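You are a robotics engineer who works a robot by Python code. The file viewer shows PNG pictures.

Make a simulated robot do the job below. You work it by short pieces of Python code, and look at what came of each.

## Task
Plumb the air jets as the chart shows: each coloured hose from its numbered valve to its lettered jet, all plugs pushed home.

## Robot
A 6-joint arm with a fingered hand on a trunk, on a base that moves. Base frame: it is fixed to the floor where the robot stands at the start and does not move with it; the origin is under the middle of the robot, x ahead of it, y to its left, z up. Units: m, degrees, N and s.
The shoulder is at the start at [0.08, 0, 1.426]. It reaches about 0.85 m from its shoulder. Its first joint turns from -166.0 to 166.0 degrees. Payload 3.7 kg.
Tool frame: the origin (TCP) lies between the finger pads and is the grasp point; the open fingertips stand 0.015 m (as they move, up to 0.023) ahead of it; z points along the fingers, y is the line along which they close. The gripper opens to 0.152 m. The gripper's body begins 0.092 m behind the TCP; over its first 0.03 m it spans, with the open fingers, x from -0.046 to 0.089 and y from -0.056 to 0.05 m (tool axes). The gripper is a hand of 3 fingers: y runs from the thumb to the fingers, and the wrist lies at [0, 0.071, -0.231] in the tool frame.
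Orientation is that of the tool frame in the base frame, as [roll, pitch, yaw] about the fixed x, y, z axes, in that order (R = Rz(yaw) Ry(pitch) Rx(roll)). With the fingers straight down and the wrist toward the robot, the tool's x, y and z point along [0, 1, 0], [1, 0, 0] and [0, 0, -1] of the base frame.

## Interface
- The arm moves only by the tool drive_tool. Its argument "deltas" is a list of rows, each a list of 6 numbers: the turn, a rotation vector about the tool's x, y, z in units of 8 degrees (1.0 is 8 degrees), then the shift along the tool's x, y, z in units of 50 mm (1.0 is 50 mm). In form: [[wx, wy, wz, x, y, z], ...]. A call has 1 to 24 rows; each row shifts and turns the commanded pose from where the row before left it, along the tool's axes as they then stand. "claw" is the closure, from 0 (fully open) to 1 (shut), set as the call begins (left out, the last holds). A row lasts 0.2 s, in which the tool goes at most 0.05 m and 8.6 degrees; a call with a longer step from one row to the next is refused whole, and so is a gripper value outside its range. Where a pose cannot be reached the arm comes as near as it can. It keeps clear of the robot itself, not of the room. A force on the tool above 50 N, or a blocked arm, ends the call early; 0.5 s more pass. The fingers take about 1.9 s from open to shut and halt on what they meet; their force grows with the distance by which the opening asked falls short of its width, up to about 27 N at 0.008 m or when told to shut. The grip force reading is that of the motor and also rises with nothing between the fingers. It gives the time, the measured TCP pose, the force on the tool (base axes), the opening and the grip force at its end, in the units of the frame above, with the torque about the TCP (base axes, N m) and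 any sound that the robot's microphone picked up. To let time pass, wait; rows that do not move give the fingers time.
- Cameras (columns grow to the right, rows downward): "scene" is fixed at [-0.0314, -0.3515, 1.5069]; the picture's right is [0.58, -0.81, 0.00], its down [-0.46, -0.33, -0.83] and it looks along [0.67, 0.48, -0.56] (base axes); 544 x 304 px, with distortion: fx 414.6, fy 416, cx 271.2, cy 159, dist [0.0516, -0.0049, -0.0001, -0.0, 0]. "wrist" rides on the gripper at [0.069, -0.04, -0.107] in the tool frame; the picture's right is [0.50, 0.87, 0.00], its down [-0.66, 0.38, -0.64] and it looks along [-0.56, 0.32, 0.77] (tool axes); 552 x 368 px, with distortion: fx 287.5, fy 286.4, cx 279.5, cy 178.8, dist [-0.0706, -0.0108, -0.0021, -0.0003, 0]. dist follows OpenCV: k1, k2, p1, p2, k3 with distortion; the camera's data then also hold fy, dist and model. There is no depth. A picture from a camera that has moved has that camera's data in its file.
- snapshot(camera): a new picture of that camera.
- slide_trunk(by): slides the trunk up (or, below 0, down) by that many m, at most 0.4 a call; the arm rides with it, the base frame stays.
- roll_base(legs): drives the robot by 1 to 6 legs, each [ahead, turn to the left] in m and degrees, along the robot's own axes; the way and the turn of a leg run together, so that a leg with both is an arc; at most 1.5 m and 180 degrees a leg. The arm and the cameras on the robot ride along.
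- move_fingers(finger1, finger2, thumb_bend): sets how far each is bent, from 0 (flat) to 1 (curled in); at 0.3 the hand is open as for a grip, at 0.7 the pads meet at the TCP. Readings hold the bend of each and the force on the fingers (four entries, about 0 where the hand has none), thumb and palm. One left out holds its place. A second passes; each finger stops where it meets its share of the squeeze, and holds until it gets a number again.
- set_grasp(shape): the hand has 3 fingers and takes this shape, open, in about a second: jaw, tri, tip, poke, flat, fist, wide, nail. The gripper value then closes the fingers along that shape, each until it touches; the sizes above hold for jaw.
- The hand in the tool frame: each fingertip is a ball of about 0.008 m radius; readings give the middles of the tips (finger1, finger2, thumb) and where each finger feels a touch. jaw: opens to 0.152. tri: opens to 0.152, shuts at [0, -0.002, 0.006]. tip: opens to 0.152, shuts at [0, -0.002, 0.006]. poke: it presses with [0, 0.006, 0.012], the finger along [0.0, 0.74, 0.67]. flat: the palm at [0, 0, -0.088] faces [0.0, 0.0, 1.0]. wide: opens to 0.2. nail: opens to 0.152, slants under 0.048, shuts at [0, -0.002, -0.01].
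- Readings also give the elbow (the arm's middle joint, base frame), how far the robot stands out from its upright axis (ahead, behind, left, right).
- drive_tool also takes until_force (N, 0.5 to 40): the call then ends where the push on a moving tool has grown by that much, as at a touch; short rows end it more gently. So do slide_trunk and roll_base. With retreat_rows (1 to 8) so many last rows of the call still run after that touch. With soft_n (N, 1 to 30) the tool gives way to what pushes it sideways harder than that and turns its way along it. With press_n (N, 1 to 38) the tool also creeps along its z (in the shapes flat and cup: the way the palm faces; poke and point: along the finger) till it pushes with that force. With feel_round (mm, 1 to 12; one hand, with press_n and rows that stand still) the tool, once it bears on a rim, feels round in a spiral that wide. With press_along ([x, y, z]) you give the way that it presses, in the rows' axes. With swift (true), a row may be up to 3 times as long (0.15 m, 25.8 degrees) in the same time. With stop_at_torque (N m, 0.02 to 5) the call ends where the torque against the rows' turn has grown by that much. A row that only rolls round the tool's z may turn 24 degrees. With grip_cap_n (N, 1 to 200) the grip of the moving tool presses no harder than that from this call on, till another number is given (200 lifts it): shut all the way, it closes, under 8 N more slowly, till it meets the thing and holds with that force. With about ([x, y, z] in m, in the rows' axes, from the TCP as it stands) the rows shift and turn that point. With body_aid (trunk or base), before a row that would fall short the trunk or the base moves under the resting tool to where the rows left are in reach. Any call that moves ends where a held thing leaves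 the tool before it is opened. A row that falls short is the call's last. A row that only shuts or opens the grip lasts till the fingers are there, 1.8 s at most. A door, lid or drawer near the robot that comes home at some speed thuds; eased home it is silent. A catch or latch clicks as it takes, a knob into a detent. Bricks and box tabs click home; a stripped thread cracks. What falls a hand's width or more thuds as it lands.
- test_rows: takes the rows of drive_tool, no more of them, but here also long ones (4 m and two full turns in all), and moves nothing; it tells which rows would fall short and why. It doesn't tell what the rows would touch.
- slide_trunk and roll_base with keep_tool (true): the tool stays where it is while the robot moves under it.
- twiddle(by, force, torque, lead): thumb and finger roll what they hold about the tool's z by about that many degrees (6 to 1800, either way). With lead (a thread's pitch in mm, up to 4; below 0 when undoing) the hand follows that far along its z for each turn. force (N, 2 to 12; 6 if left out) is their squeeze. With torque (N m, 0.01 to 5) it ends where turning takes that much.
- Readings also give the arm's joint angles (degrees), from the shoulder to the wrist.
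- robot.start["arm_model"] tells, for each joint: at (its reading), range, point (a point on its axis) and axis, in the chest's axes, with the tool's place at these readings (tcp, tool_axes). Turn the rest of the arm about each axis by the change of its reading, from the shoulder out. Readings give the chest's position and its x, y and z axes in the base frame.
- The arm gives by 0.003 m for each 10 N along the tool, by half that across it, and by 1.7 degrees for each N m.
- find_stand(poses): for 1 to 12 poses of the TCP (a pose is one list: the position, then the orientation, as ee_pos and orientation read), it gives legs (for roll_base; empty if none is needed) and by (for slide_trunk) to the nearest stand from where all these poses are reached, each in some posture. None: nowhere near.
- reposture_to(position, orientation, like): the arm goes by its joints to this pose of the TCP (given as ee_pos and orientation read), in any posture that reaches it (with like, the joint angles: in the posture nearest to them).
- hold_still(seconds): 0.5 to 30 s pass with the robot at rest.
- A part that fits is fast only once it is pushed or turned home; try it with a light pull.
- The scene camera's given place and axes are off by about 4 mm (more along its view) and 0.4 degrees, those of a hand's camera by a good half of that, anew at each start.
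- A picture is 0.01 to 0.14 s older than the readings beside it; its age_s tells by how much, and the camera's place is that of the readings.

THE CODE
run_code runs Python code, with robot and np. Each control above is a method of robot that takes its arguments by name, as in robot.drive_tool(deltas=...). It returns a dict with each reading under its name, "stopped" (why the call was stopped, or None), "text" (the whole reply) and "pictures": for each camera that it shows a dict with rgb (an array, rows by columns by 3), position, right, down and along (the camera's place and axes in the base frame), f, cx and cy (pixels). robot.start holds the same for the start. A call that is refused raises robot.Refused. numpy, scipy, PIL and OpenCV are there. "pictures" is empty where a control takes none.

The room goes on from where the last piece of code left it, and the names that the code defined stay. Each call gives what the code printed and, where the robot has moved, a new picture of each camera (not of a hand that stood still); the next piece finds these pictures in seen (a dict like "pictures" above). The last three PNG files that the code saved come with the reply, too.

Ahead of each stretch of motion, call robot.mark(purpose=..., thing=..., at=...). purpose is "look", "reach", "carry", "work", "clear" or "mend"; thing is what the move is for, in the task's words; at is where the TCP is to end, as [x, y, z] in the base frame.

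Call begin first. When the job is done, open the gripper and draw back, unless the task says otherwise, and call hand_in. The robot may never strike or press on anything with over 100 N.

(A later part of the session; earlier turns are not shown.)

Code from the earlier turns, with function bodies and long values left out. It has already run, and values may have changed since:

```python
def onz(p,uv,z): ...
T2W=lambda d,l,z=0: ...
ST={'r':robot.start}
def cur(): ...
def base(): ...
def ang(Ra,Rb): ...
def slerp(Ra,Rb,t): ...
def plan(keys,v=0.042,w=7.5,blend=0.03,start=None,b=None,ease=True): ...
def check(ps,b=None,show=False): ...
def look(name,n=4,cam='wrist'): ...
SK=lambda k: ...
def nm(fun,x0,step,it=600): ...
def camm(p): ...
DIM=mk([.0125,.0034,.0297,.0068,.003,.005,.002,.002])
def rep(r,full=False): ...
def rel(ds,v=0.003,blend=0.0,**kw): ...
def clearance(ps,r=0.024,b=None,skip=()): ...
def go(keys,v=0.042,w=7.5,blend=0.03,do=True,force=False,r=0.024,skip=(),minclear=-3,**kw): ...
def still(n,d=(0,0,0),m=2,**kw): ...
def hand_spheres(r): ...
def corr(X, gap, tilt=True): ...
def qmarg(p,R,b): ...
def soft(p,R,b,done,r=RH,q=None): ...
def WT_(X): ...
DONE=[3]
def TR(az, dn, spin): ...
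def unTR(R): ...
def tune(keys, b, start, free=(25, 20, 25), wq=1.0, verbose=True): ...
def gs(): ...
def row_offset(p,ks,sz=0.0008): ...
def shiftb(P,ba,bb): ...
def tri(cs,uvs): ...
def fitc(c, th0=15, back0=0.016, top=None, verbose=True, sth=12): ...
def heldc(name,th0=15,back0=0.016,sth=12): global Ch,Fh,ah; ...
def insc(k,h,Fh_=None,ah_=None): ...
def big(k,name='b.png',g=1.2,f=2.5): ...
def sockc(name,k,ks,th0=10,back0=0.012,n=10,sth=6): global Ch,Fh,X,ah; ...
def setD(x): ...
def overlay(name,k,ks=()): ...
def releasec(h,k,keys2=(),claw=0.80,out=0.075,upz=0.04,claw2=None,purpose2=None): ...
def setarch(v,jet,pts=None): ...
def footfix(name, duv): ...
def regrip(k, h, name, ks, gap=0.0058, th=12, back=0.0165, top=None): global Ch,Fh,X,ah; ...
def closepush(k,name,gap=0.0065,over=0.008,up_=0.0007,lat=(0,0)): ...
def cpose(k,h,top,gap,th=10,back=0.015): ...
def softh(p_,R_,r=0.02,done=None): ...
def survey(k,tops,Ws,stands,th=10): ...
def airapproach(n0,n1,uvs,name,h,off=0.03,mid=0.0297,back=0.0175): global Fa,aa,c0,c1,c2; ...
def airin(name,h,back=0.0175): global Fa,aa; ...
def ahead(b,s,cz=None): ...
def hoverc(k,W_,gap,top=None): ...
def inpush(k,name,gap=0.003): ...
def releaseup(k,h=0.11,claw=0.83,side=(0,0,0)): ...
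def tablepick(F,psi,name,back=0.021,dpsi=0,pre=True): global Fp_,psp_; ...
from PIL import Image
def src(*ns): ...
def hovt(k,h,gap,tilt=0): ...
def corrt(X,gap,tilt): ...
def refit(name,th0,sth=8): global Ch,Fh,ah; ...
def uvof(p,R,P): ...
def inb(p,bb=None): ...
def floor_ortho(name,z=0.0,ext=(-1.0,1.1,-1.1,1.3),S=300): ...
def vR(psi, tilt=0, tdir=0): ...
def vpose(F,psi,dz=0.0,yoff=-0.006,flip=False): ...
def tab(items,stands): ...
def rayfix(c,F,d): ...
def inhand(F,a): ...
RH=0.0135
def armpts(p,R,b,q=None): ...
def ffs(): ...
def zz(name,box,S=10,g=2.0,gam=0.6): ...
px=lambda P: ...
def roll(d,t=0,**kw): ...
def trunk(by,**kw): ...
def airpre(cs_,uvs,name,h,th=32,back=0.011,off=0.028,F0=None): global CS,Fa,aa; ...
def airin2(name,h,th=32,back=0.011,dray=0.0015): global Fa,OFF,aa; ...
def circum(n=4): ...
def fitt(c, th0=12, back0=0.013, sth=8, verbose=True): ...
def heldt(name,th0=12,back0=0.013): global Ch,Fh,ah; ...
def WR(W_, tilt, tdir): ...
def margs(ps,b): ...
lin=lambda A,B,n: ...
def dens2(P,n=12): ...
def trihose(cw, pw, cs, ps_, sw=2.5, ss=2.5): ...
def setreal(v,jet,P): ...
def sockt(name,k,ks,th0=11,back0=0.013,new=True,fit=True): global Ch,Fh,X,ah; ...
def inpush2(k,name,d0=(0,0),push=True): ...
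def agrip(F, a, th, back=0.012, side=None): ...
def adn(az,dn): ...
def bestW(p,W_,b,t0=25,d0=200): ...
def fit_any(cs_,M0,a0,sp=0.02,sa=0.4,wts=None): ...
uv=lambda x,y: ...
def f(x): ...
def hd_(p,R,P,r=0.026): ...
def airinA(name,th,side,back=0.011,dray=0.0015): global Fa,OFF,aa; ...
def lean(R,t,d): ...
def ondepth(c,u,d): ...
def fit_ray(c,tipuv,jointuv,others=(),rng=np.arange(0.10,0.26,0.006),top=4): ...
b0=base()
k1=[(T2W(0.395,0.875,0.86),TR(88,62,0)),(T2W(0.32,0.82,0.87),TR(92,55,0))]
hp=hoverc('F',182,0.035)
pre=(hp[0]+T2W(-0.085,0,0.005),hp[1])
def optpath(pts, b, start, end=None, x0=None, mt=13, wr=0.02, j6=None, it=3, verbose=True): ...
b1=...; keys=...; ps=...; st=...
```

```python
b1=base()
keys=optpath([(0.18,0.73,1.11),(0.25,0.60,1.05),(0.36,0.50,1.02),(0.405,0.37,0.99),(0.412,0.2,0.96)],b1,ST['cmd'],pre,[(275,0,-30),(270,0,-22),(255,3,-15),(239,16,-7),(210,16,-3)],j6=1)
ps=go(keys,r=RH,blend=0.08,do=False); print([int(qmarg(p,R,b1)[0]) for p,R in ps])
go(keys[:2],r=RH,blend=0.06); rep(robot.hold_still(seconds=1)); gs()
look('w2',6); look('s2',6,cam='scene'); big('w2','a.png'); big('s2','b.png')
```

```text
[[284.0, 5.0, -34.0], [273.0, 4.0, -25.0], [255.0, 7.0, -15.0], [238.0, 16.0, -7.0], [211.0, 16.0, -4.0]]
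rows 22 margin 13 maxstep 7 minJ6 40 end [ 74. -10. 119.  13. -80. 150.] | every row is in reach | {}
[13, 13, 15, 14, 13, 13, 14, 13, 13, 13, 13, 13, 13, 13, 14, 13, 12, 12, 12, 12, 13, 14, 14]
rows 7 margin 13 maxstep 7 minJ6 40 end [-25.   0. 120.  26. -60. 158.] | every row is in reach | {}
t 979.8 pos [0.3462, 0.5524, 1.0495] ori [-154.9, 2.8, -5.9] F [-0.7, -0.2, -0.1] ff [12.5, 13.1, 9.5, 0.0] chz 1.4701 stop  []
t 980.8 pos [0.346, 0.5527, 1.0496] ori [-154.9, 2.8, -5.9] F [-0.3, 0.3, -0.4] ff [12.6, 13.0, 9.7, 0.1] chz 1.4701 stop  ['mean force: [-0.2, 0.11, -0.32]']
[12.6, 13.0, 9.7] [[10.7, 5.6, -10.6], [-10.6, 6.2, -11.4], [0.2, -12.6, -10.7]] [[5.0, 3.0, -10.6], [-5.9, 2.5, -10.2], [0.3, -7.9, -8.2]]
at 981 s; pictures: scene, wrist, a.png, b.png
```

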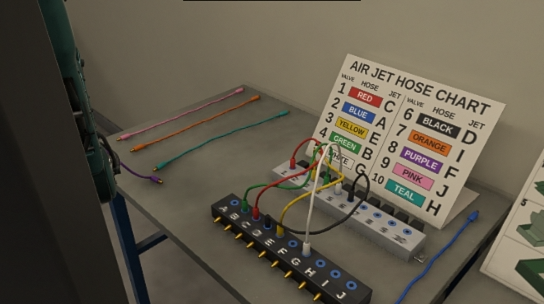

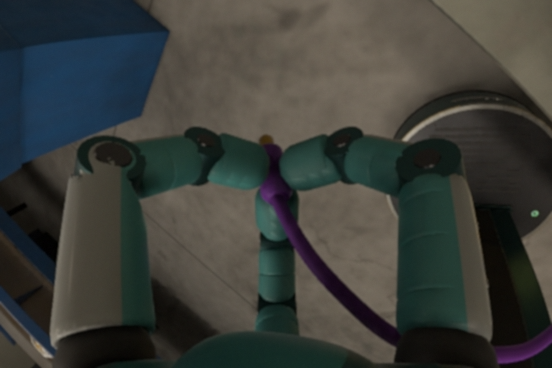

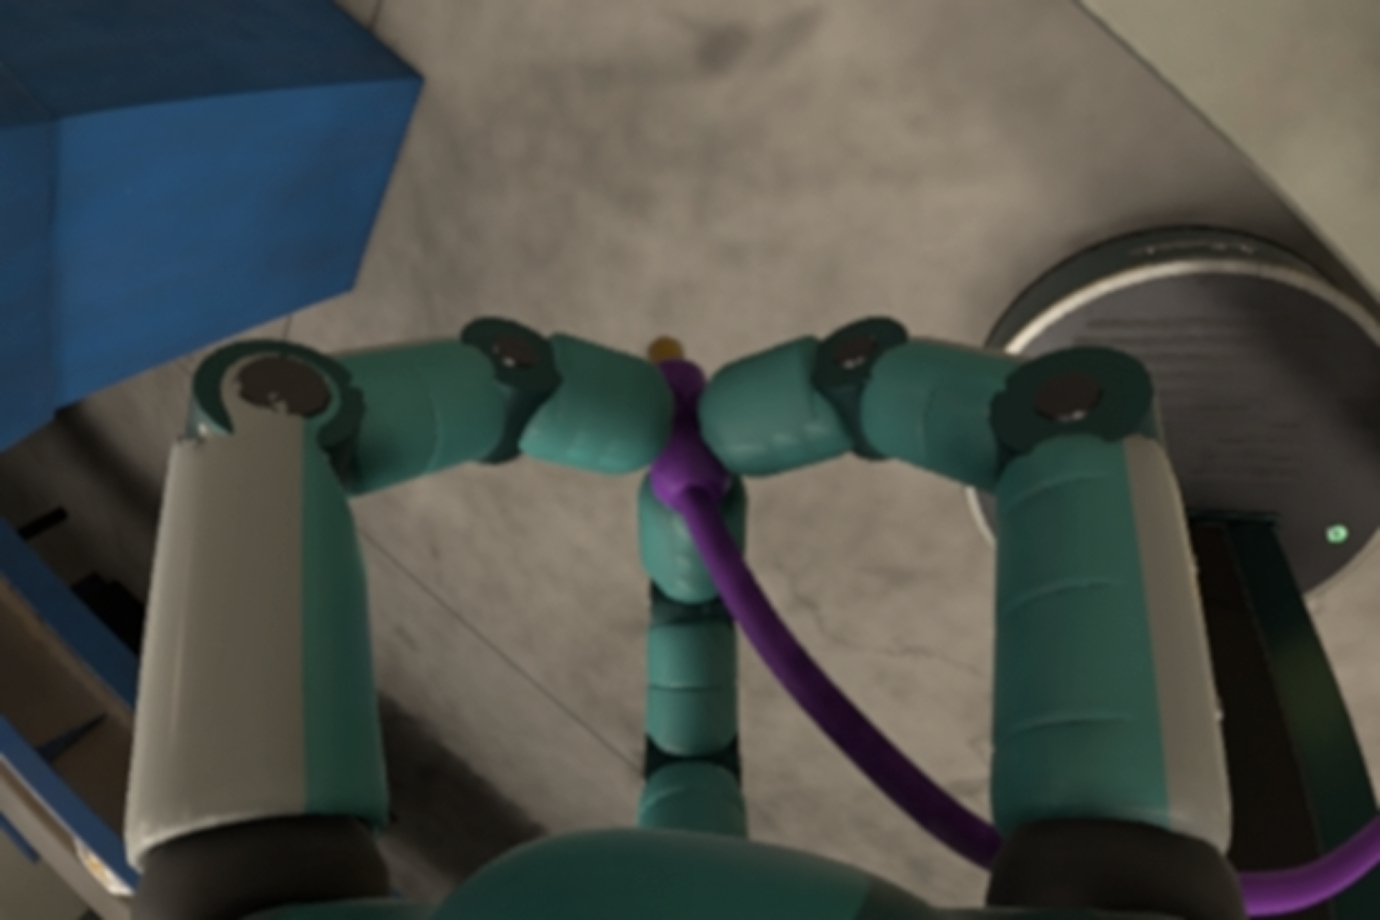

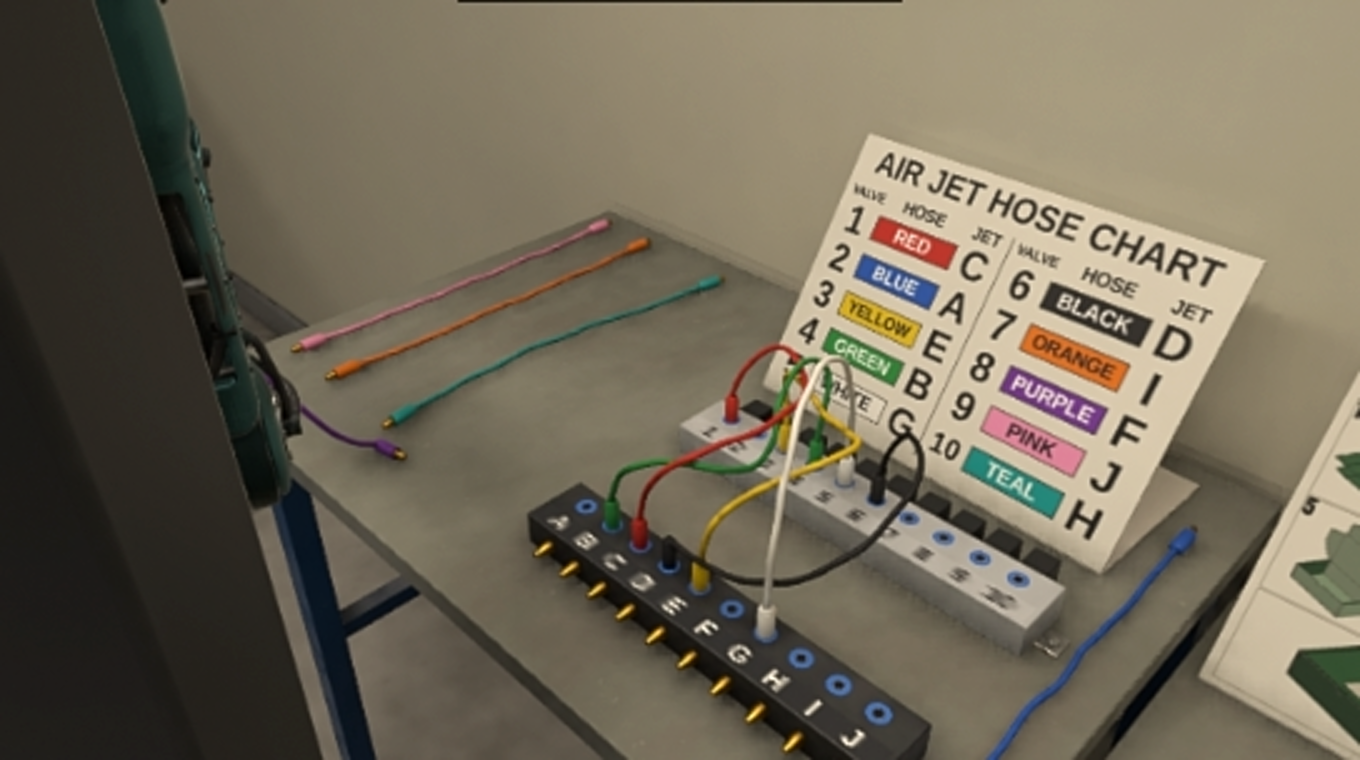

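```python
ka=optpath([(0.12,0.65,1.09),(0.0,0.65,1.12)],b1,ST['cmd'],None,[(288,5,-30),(300,10,-32)],j6=1)
ps=go(ka,r=RH,blend=0.08,do=False); print([int(qmarg(p,R,b1)[0]) for p,R in ps])
go(ka,r=RH,blend=0.08,v=0.035); rep(robot.hold_still(seconds=1)); gs()
look('w2',6); look('s2',6,cam='scene'); big('w2','a.png'); big('s2','b.png')
```

```text
[[290.0, 7.0, -31.0], [304.0, 13.0, -33.0]]
rows 8 margin 13 maxstep 6 minJ6 54 end [-61.   8. 119.  16. -54. 159.] | every row is in reach | {}
[13, 13, 13, 13, 13, 13, 12, 12, 13]
rows 9 margin 13 maxstep 5 minJ6 54 end [-61.   8. 119.  16. -54. 159.] | every row is in reach | {}
t 986.9 pos [0.1104, 0.6413, 1.1203] ori [-145.1, -7.1, 22.2] F [-0.4, -0.9, 0.1] ff [12.3, 13.0, 10.1, 0.0] chz 1.4701 stop  []
t 987.9 pos [0.1107, 0.6412, 1.1199] ori [-145.1, -7.0, 22.3] F [-0.3, -1.0, -0.3] ff [12.4, 13.3, 10.3, 0.1] chz 1.4701 stop  ['mean force: [-0.03, 0.1, -0.48]']
[12.4, 13.3, 10.3] [[10.7, 5.6, -10.6], [-10.6, 6.2, -11.4], [0.2, -12.6, -10.7]] [[4.9, 3.0, -10.3], [-5.6, 2.7, -10.4], [0.2, -7.9, -7.7]]
at 988 s; pictures: scene, wrist, a.png, b.png
```

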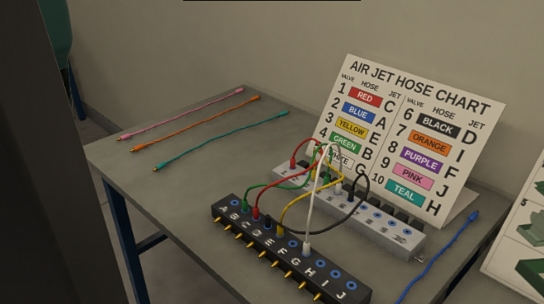

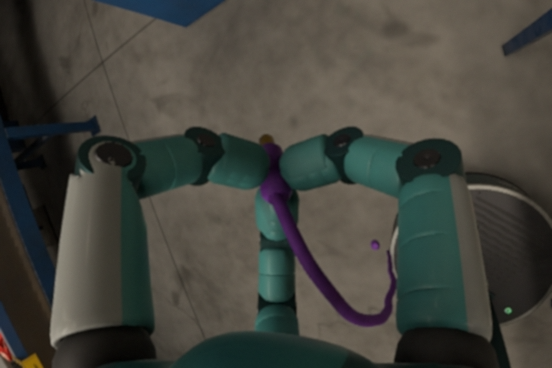

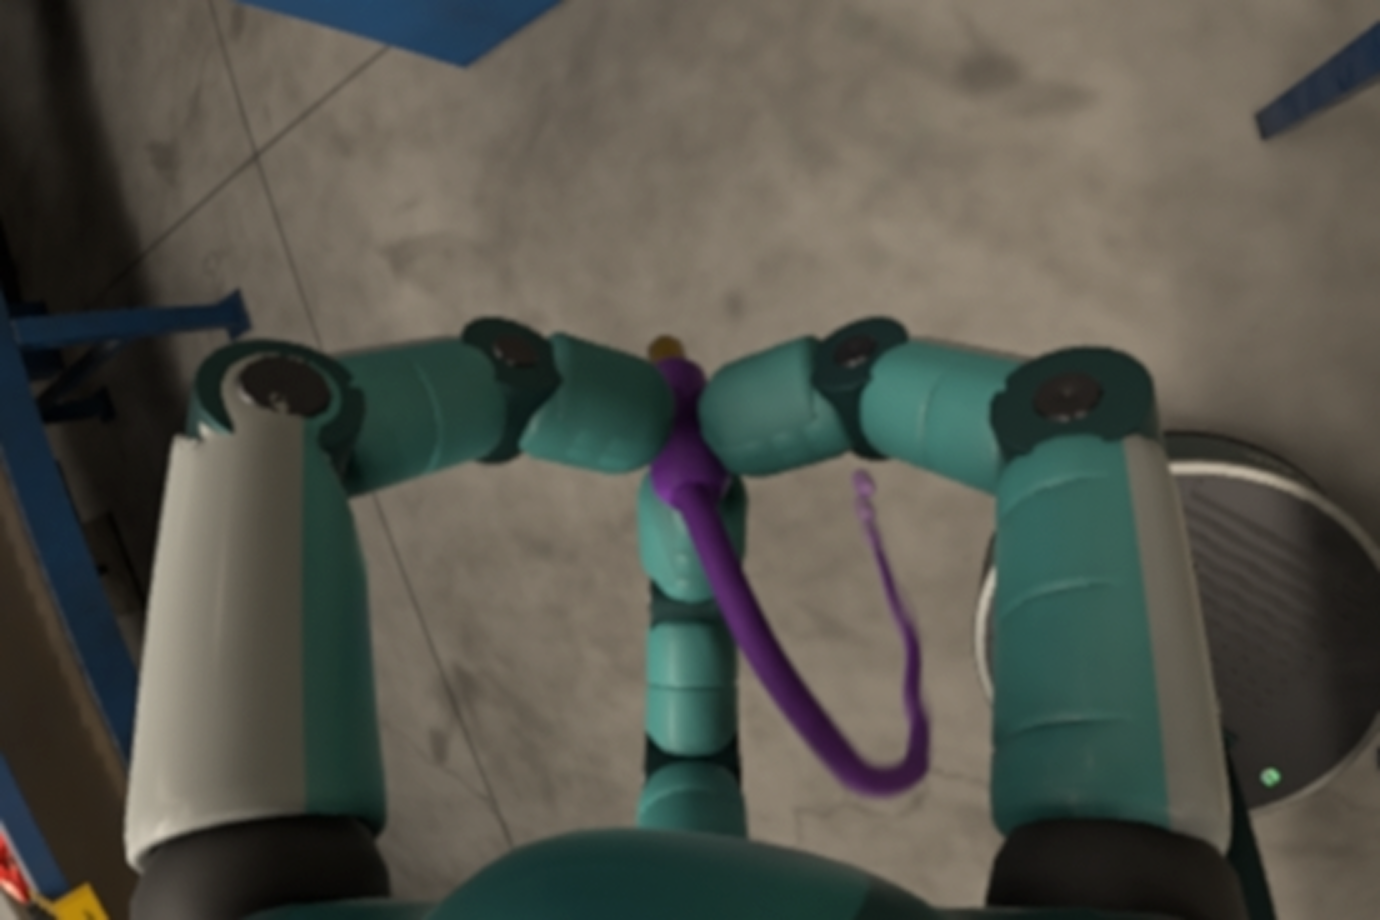

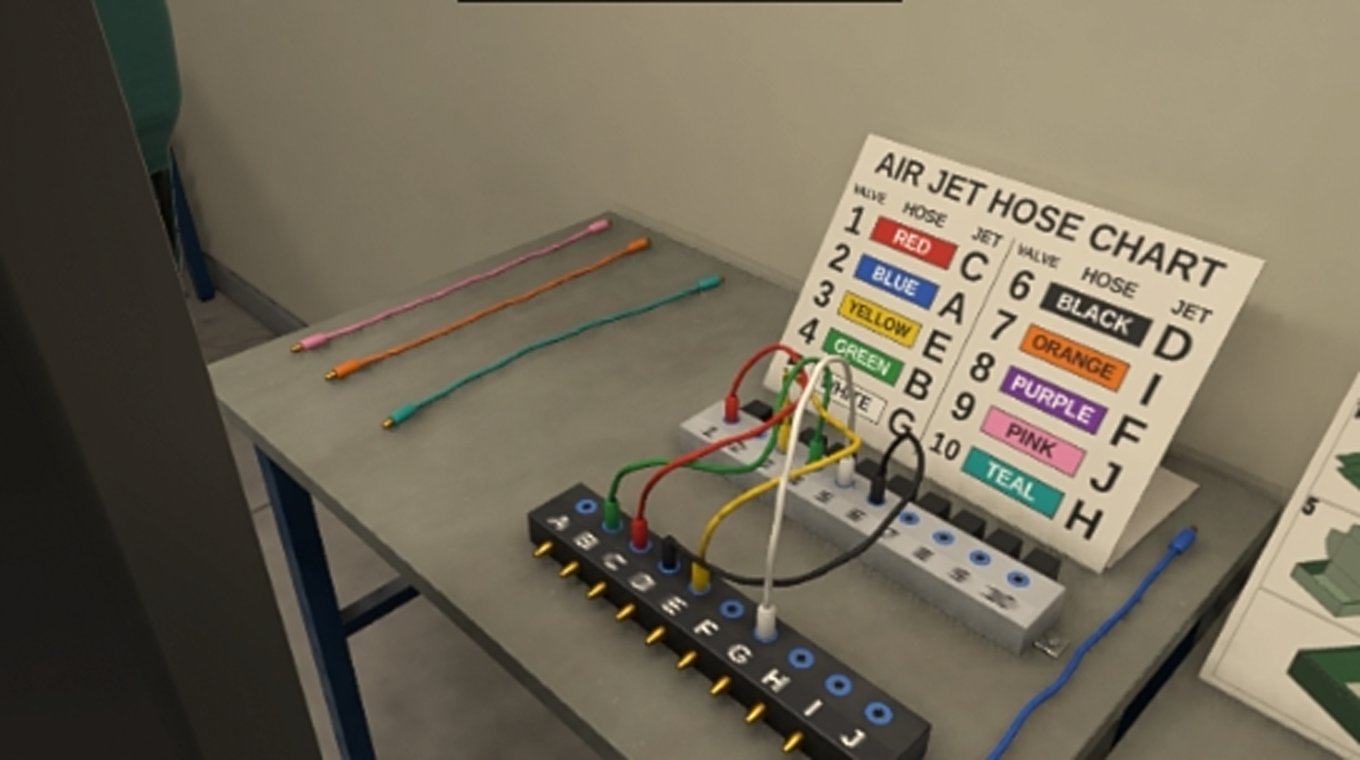

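```python
keys=optpath([(0.2,0.61,1.02),(0.345,0.50,1.0),(0.40,0.37,0.98),(0.41,0.2,0.955)],b1,ST['cmd'],pre,[(278,4,-25),(255,7,-15),(238,16,-7),(211,16,-4)],j6=1)
ps=go(keys,r=RH,blend=0.08,do=False); print([int(qmarg(p,R,b1)[0]) for p,R in ps])
go(keys,r=RH,blend=0.08); gs()
cw=camm(look('w2',6)); cs=camm(look('s2',6,cam='scene')); big('w2','a.png'); big('s2','b.png')
```

```text
[[279.0, 7.0, -25.0], [257.0, 10.0, -15.0], [238.0, 18.0, -7.0], [211.0, 17.0, -4.0]]
rows 23 margin 13 maxstep 7 minJ6 53 end [ 74. -10. 119.  14. -80. 149.] | every row is in reach | {}
[13, 12, 12, 13, 14, 15, 16, 15, 14, 14, 14, 15, 13, 13, 12, 13, 12, 12, 12, 12, 12, 13, 14, 14]
rows 23 margin 13 maxstep 7 minJ6 53 end [ 74. -10. 119.  14. -80. 149.] | every row is in reach | {}
t 996.9 pos [0.4158, -0.0131, 0.9412] ori [171.2, -3.2, -97.4] F [0.8, 0.6, -0.4] ff [12.1, 12.2, 10.5, 0.1] chz 1.4701 stop  []
[12.1, 12.2, 10.5] [[10.7, 5.6, -10.6], [-10.6, 6.2, -11.4], [0.2, -12.6, -10.7]] [[5.0, 2.8, -11.2], [-5.7, 3.1, -10.5], [-0.1, -8.3, -8.8]]
at 997 s; pictures: scene, wrist, a.png, b.png
```

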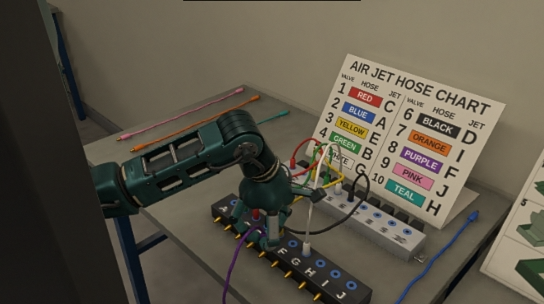

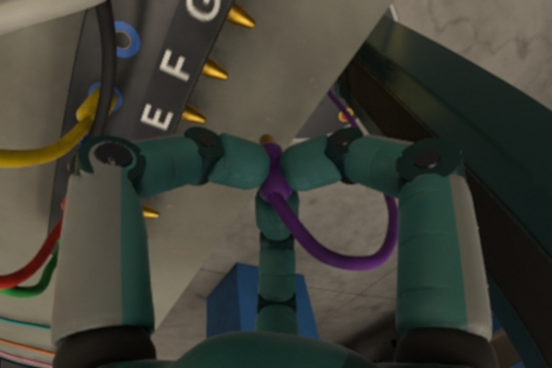

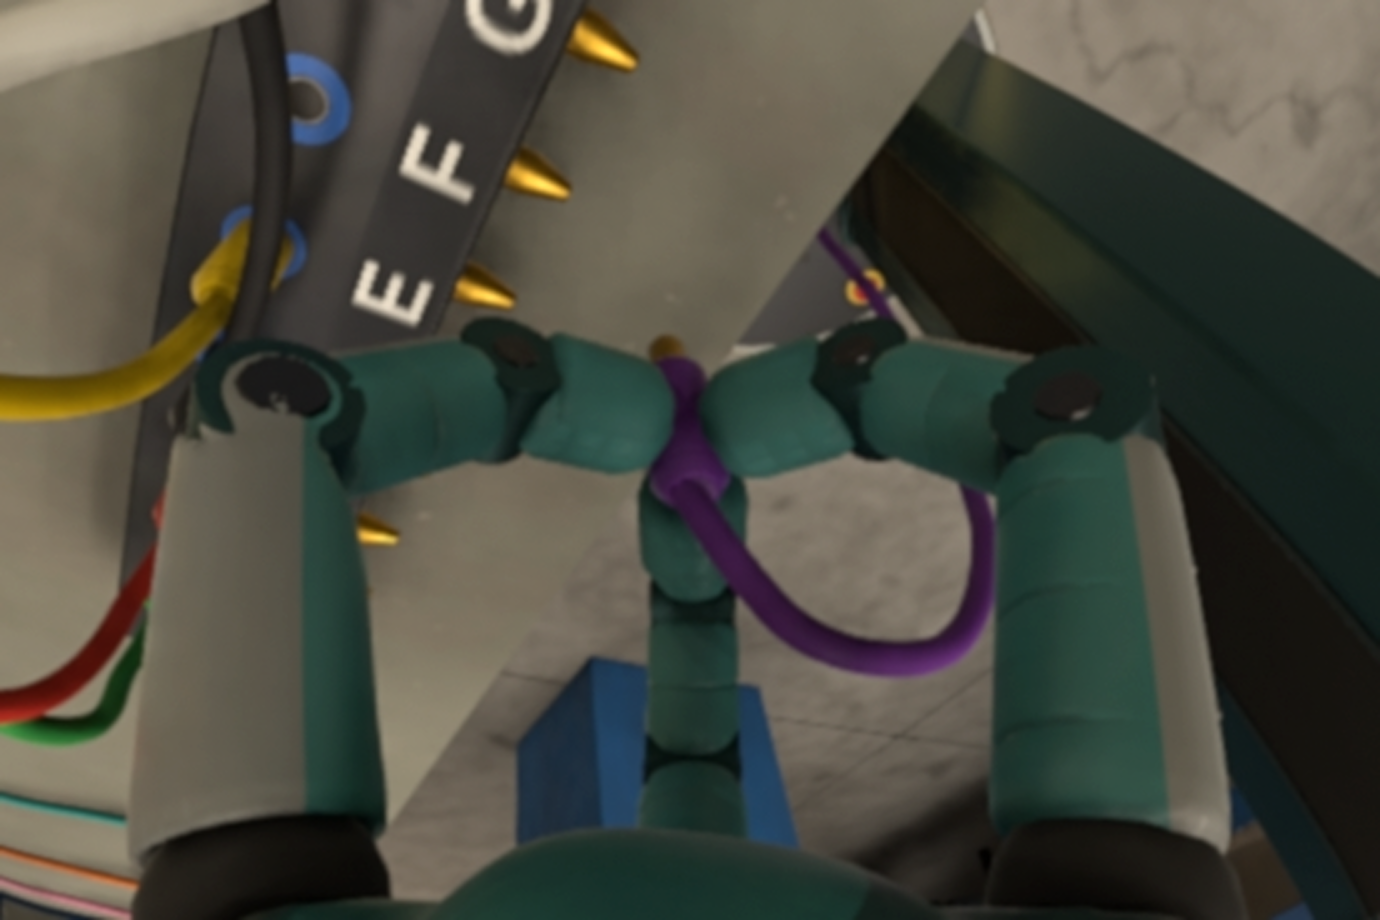

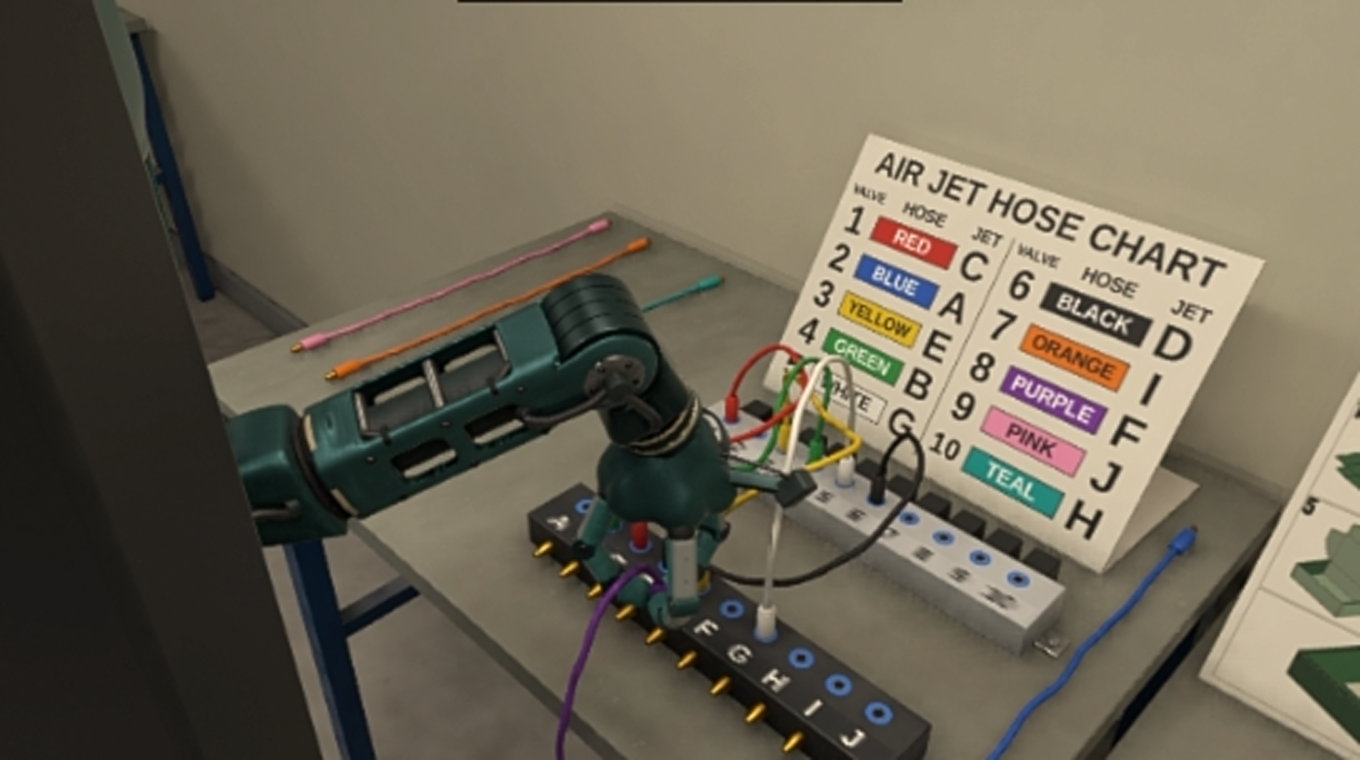

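```python
Bk=trihose(cw,[(240,340),(255,290),(272,200),(270,100),(258,10)],cs,[(672,542),(690,555),(705,565),(730,575),(755,580),(780,581),(810,576),(840,565)])
print(np.round(Bk[::3],3).tolist())
x,v=row_offset(cw,['E','F']); print(np.round(x*1e3,1),v,np.round((onz(cw,uv(307,100),SK('F')[2])-SK('F'))*1e3,1))
Fh,ah,Ch=fitt(cw,10,0.015)
N_,C_,Rr_=hand_spheres(RH); hp=hoverc('F',182,-0.013); print([(n,np.round(WT_(hp[0]+hp[1]@c_),3).tolist(),round(r_,3)) for n,c_,r_ in zip(N_,C_,Rr_) if n in('th','cam')])
```

```text
[[0.492, 0.097, 0.909], [0.492, 0.089, 0.91], [0.492, 0.082, 0.91], [0.492, 0.071, 0.913], [0.492, 0.06, 0.916], [0.493, 0.049, 0.919], [0.495, 0.041, 0.921], [0.497, 0.033, 0.923], [0.499, 0.027, 0.926]]
[ 0.2 -0.2 -0.1] 0.6095691140473051 [ 0.3 -0.2  0. ]
centre [-0.5 -1.2 -9.8] back 14.3 theta 8.1 ntilt -1.7 off 0.1 0.4 sc 1.66 tip [-1.4 -5.4 22.9]
[('th', [0.509, 0.056, 0.894], np.float64(0.009)), ('th', [0.517, 0.056, 0.895], np.float64(0.009)), ('th', [0.524, 0.056, 0.896], np.float64(0.009)), ('th', [0.532, 0.057, 0.897], np.float64(0.01)), ('th', [0.54, 0.057, 0.904], np.float64(0.01)), ('th', [0.549, 0.058, 0.911], np.float64(0.01)), ('th', [0.558, 0.058, 0.919], np.float64(0.011)), ('th', [0.556, 0.059, 0.935], np.float64(0.012)), ('th', [0.553, 0.059, 0.952], np.float64(0.012)), ('cam', [0.553, -0.014, 0.991], np.float64(0.024))]
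at 997 s; pictures: none, as the robot has not moved
```

```python
hp=hoverc('F',182,0.009)
go([(hp[0]+T2W(-0.055,0,0.002),hp[1]),hp],r=RH,v=0.01,blend=0.015,until_force=5); still(2); gs()
sockt('f1','F',['E','F','G'],th0=8,back0=0.0145); big('f1','b.png'); look('s2',6,cam='scene'); Image.fromarray(zz('s2',(230,150,380,290),7,1.3,0.9)).save('c.png')
```

```text
rows 11 margin 17 maxstep 2 minJ6 71 end [ 67.   2. 100.  12. -71. 155.] | every row is in reach | {'jets': (32, 'th'), 'plugs': (15, 'f1')}
t 1003.1 pos [0.4984, -0.0268, 0.9095] ori [171.8, -1.9, -97.3] F [-2.4, 0.1, -0.2] ff [14.7, 14.3, 12.7, 0.1] chz 1.4701 stop  []
t 1003.6 pos [0.4983, -0.0268, 0.9096] ori [171.9, -1.9, -97.2] F [-2.6, -0.6, -0.1] ff [14.6, 14.3, 12.7, 0.1] chz 1.4701 stop  ['mean force: [-1.96, 0.67, -0.37]']
[14.6, 14.3, 12.7] [[9.9, 4.8, -10.4], [-10.0, 5.7, -10.0], [0.2, -12.6, -10.7]] [[4.5, 2.6, -9.9], [-6.3, 3.1, -9.7], [-0.2, -8.4, -9.2]]
centre [-0.7 -1.3 -9.8] back 14.7 theta 9.0 ntilt -1.6 off 0.5 0.6 sc 1.67 tip [-1.1 -5.9 23.3]
row [0.  0.1 0.1] 0.45
tip rel [ 1.9 -0.8 10.1] tilt 0.9
at 1004 s; pictures: scene, wrist, a.png, b.png, c.png
```

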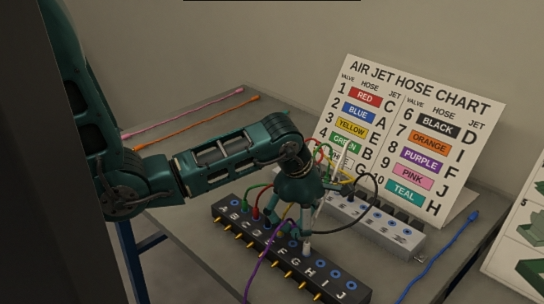

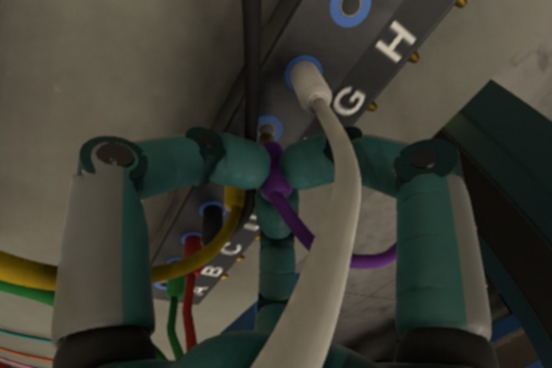

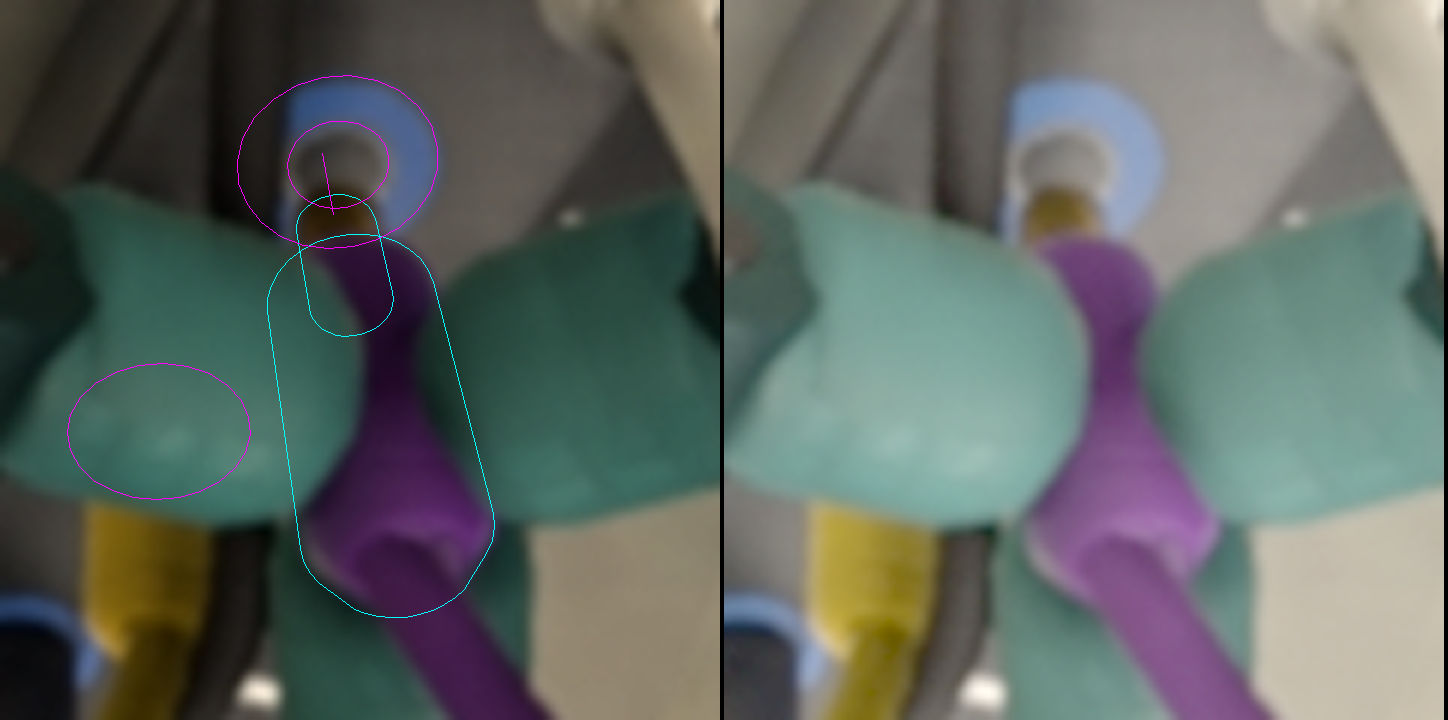

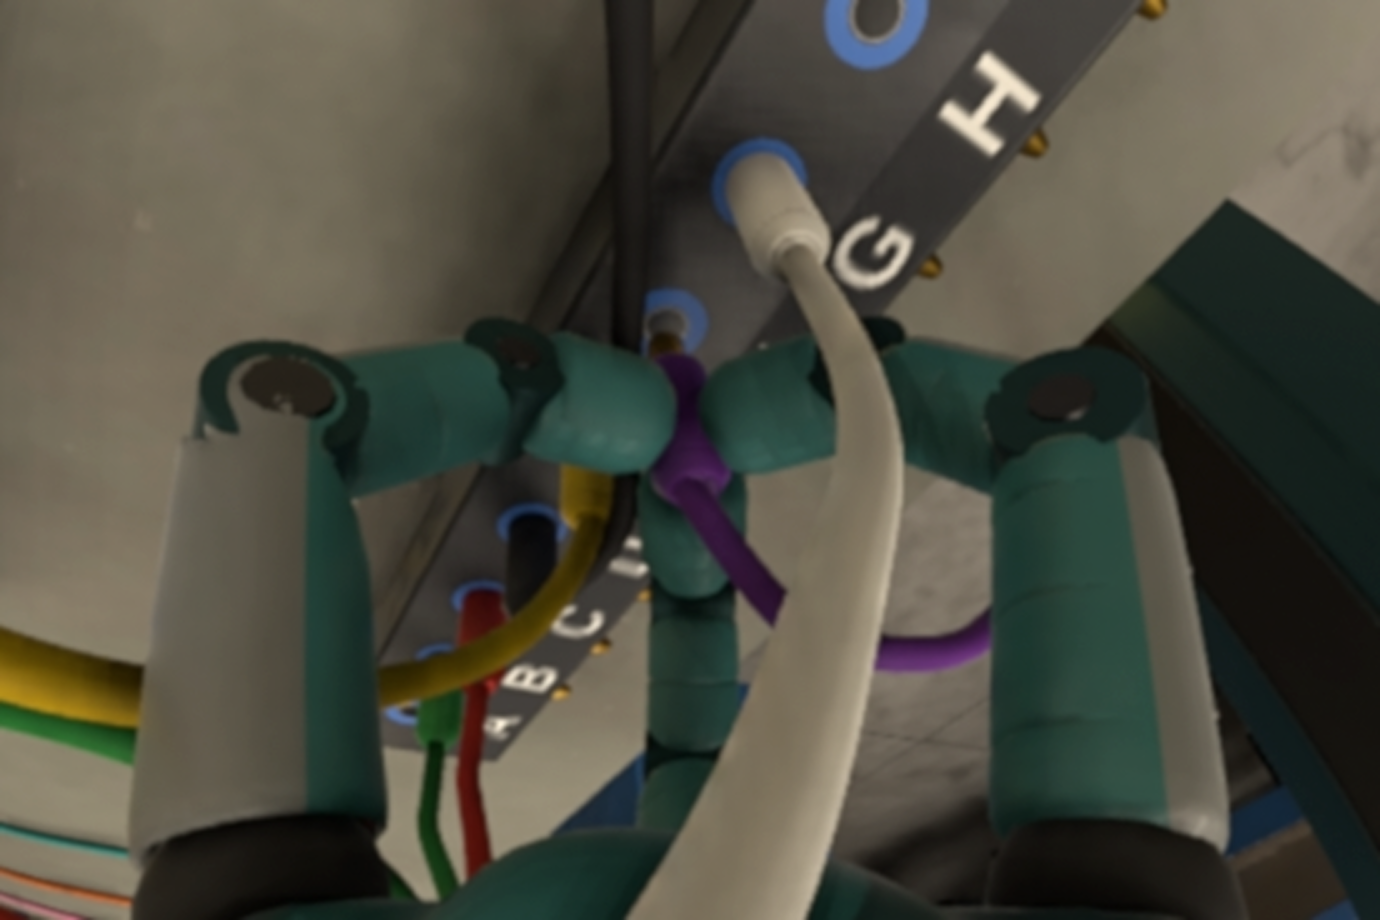

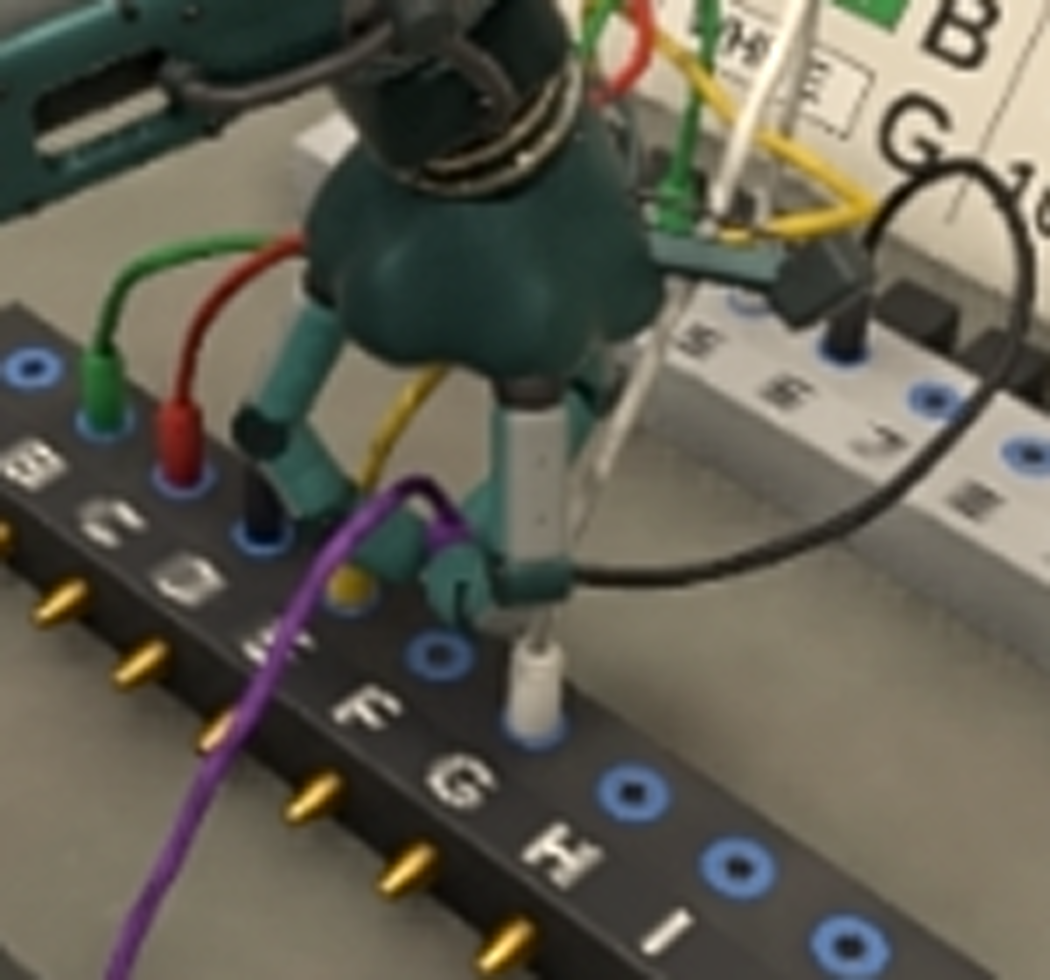

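```python
X=SK('F')+np.array([0.1,0.0,0.0])*1e-3
robot.mark(purpose='work',thing='purple plug into jet F',at=[float(x) for x in corr(X,-0.013)[0]])
go([corr(X,0.003)],v=0.006,w=4,r=RH); still(2); gs()
sockt('f2','F',['F','G','H'],th0=8,back0=0.0145)
```

```text
rows 2 margin 18 maxstep 1 minJ6 71 end [ 67.   2.  98.  12. -71. 154.] | every row is in reach | {'jets': (25, 'th'), 'plugs': (10, 'f1')}
t 1004.4 pos [0.4989, -0.0255, 0.9016] ori [170.9, -1.6, -97.4] F [-2.1, -0.5, 0.6] ff [14.6, 14.3, 12.9, 0.1] chz 1.4701 stop  []
t 1004.9 pos [0.4988, -0.0256, 0.9017] ori [170.9, -1.5, -97.4] F [-1.3, -0.4, 1.9] ff [14.6, 14.3, 13.1, 0.1] chz 1.4701 stop  ['mean force: [-1.39, -0.2, 0.61]']
[14.6, 14.3, 13.1] [[9.7, 5.2, -10.5], [-10.0, 5.7, -10.0], [0.2, -12.6, -10.7]] [[4.8, 2.8, -9.7], [-5.8, 3.2, -9.8], [0.4, -8.2, -9.2]]
centre [-0.6 -1.2 -9.7] back 15.0 theta 8.1 ntilt -3.1 off 0.4 0.5 sc 1.52 tip [-2.1 -5.4 23.6]
row [ 2.5  0.6 -0.1] 0.68
tip rel [-0.9  1.1  2.1] tilt 1.9
at 1005 s; pictures: scene, wrist, a.png
```

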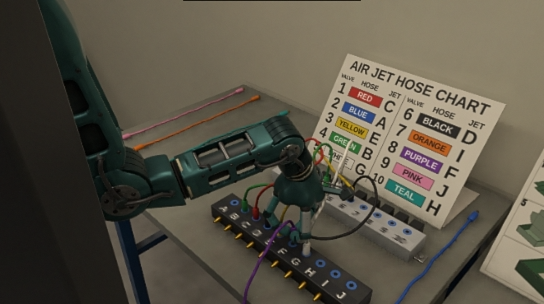

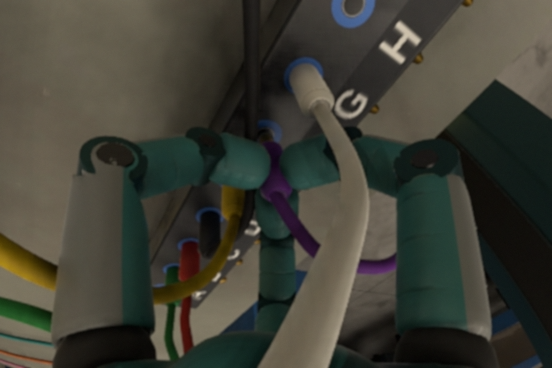

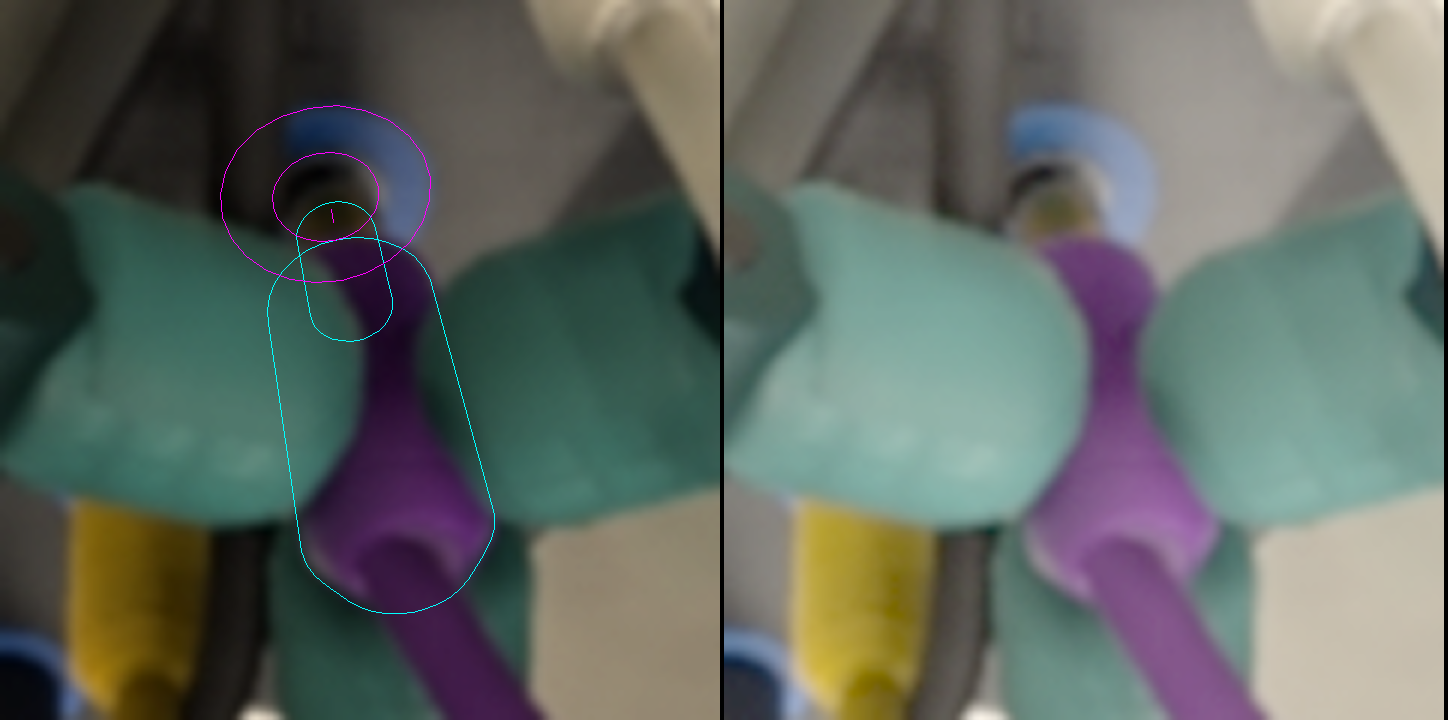

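```python
sn=inpush2('F','f3',(0.0006,-0.0006))
```

```text
t 1006.5 pos [0.4969, -0.0254, 0.8981] ori [170.8, -1.4, -97.4] F [-0.8, 1.1, 1.9] ff [14.4, 15.1, 13.3, 0.1] chz 1.4697 stop stopped in row 5: the force on the tool changed by as much a []
tip depth -1.5
[14.4, 15.1, 13.3] [[10.1, 6.2, -10.3], [-11.6, 6.1, -10.5], [0.2, -12.6, -10.7]] [[4.3, 3.1, -10.0], [-6.4, 2.5, -9.4], [0.3, -7.4, -8.9]]
False
tip rel [-2.8  1.3 -1.5] tilt 2.0
at 1007 s; pictures: scene, wrist, a.png
```

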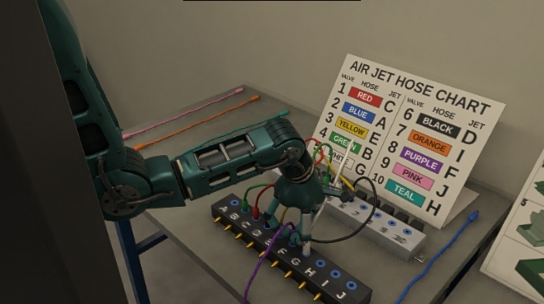

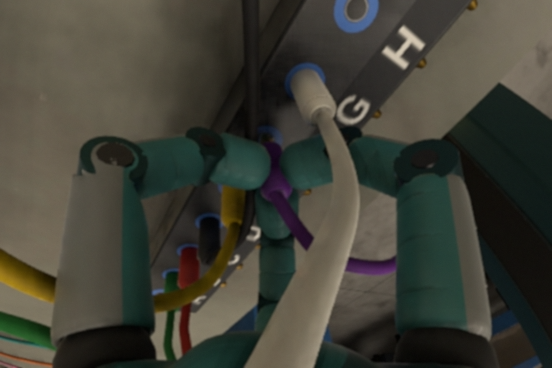

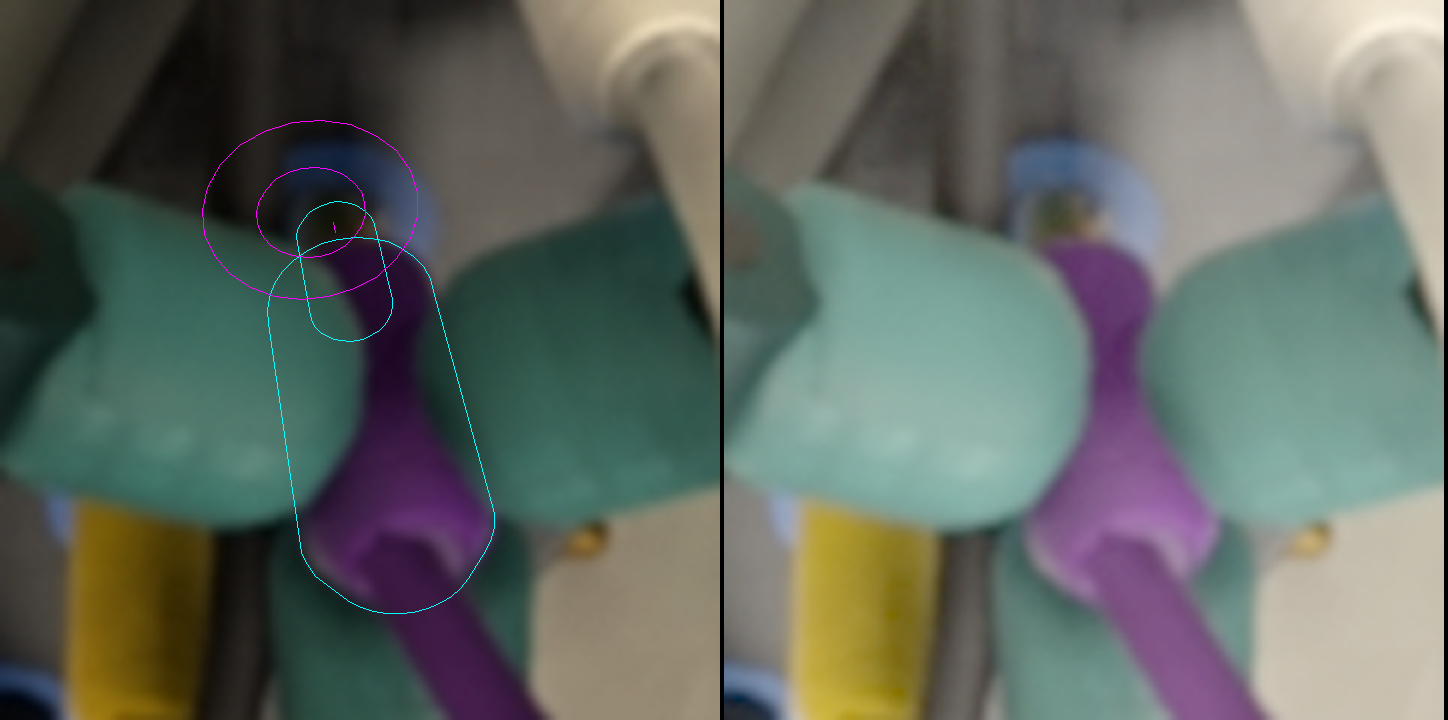

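```python
def feed(k,name,f1=6):
    pe,Re=cur(); dz=(pe+Re@(Fh+ah*DIM['lb'])-X)[2]
    rel([(0,0,-dz-0.0085)],v=0.002,until_force=f1); pe,Re=cur(); dz=(pe+Re@(Fh+ah*DIM['lb'])-X)[2]; print('tip depth %.1f'%(dz*1e3)); sn=False
    if dz<-0.004:
        r=rel([(0,0,-(0.013+dz)-0.0095)],v=0.002,until_force=26,claw=1.0,grip_cap_n=200); sn='snap' in r['text']
    gs(); print(sn); look(name,8); overlay(name,k); return sn
sn=feed('F','f4')
```

```text
t 1008.3 pos [0.4972, -0.0274, 0.8934] ori [170.9, -1.4, -97.4] F [-3.7, 2.9, 5.2] ff [14.6, 16.9, 13.2, 0.0] chz 1.4686 stop  []
tip depth -6.2
t 1010.4 pos [0.4977, -0.0267, 0.8855] ori [171.5, -1.5, -97.4] F [-6.4, 5.6, 24.8] ff [28.3, 31.1, 30.3, 0.1] chz 1.4697 stop  ['heard: snap']
[28.3, 31.1, 30.3] [[10.2, 6.1, -11.7], [-10.3, 6.5, -10.8], [0.4, -11.9, -12.0]] [[4.6, 2.2, -6.7], [-6.0, 1.3, -6.0], [-1.9, -8.2, -6.5]]
True
tip rel [ -1.7  -0.1 -14.1] tilt 1.7
at 1010 s; pictures: scene, wrist, a.png
```

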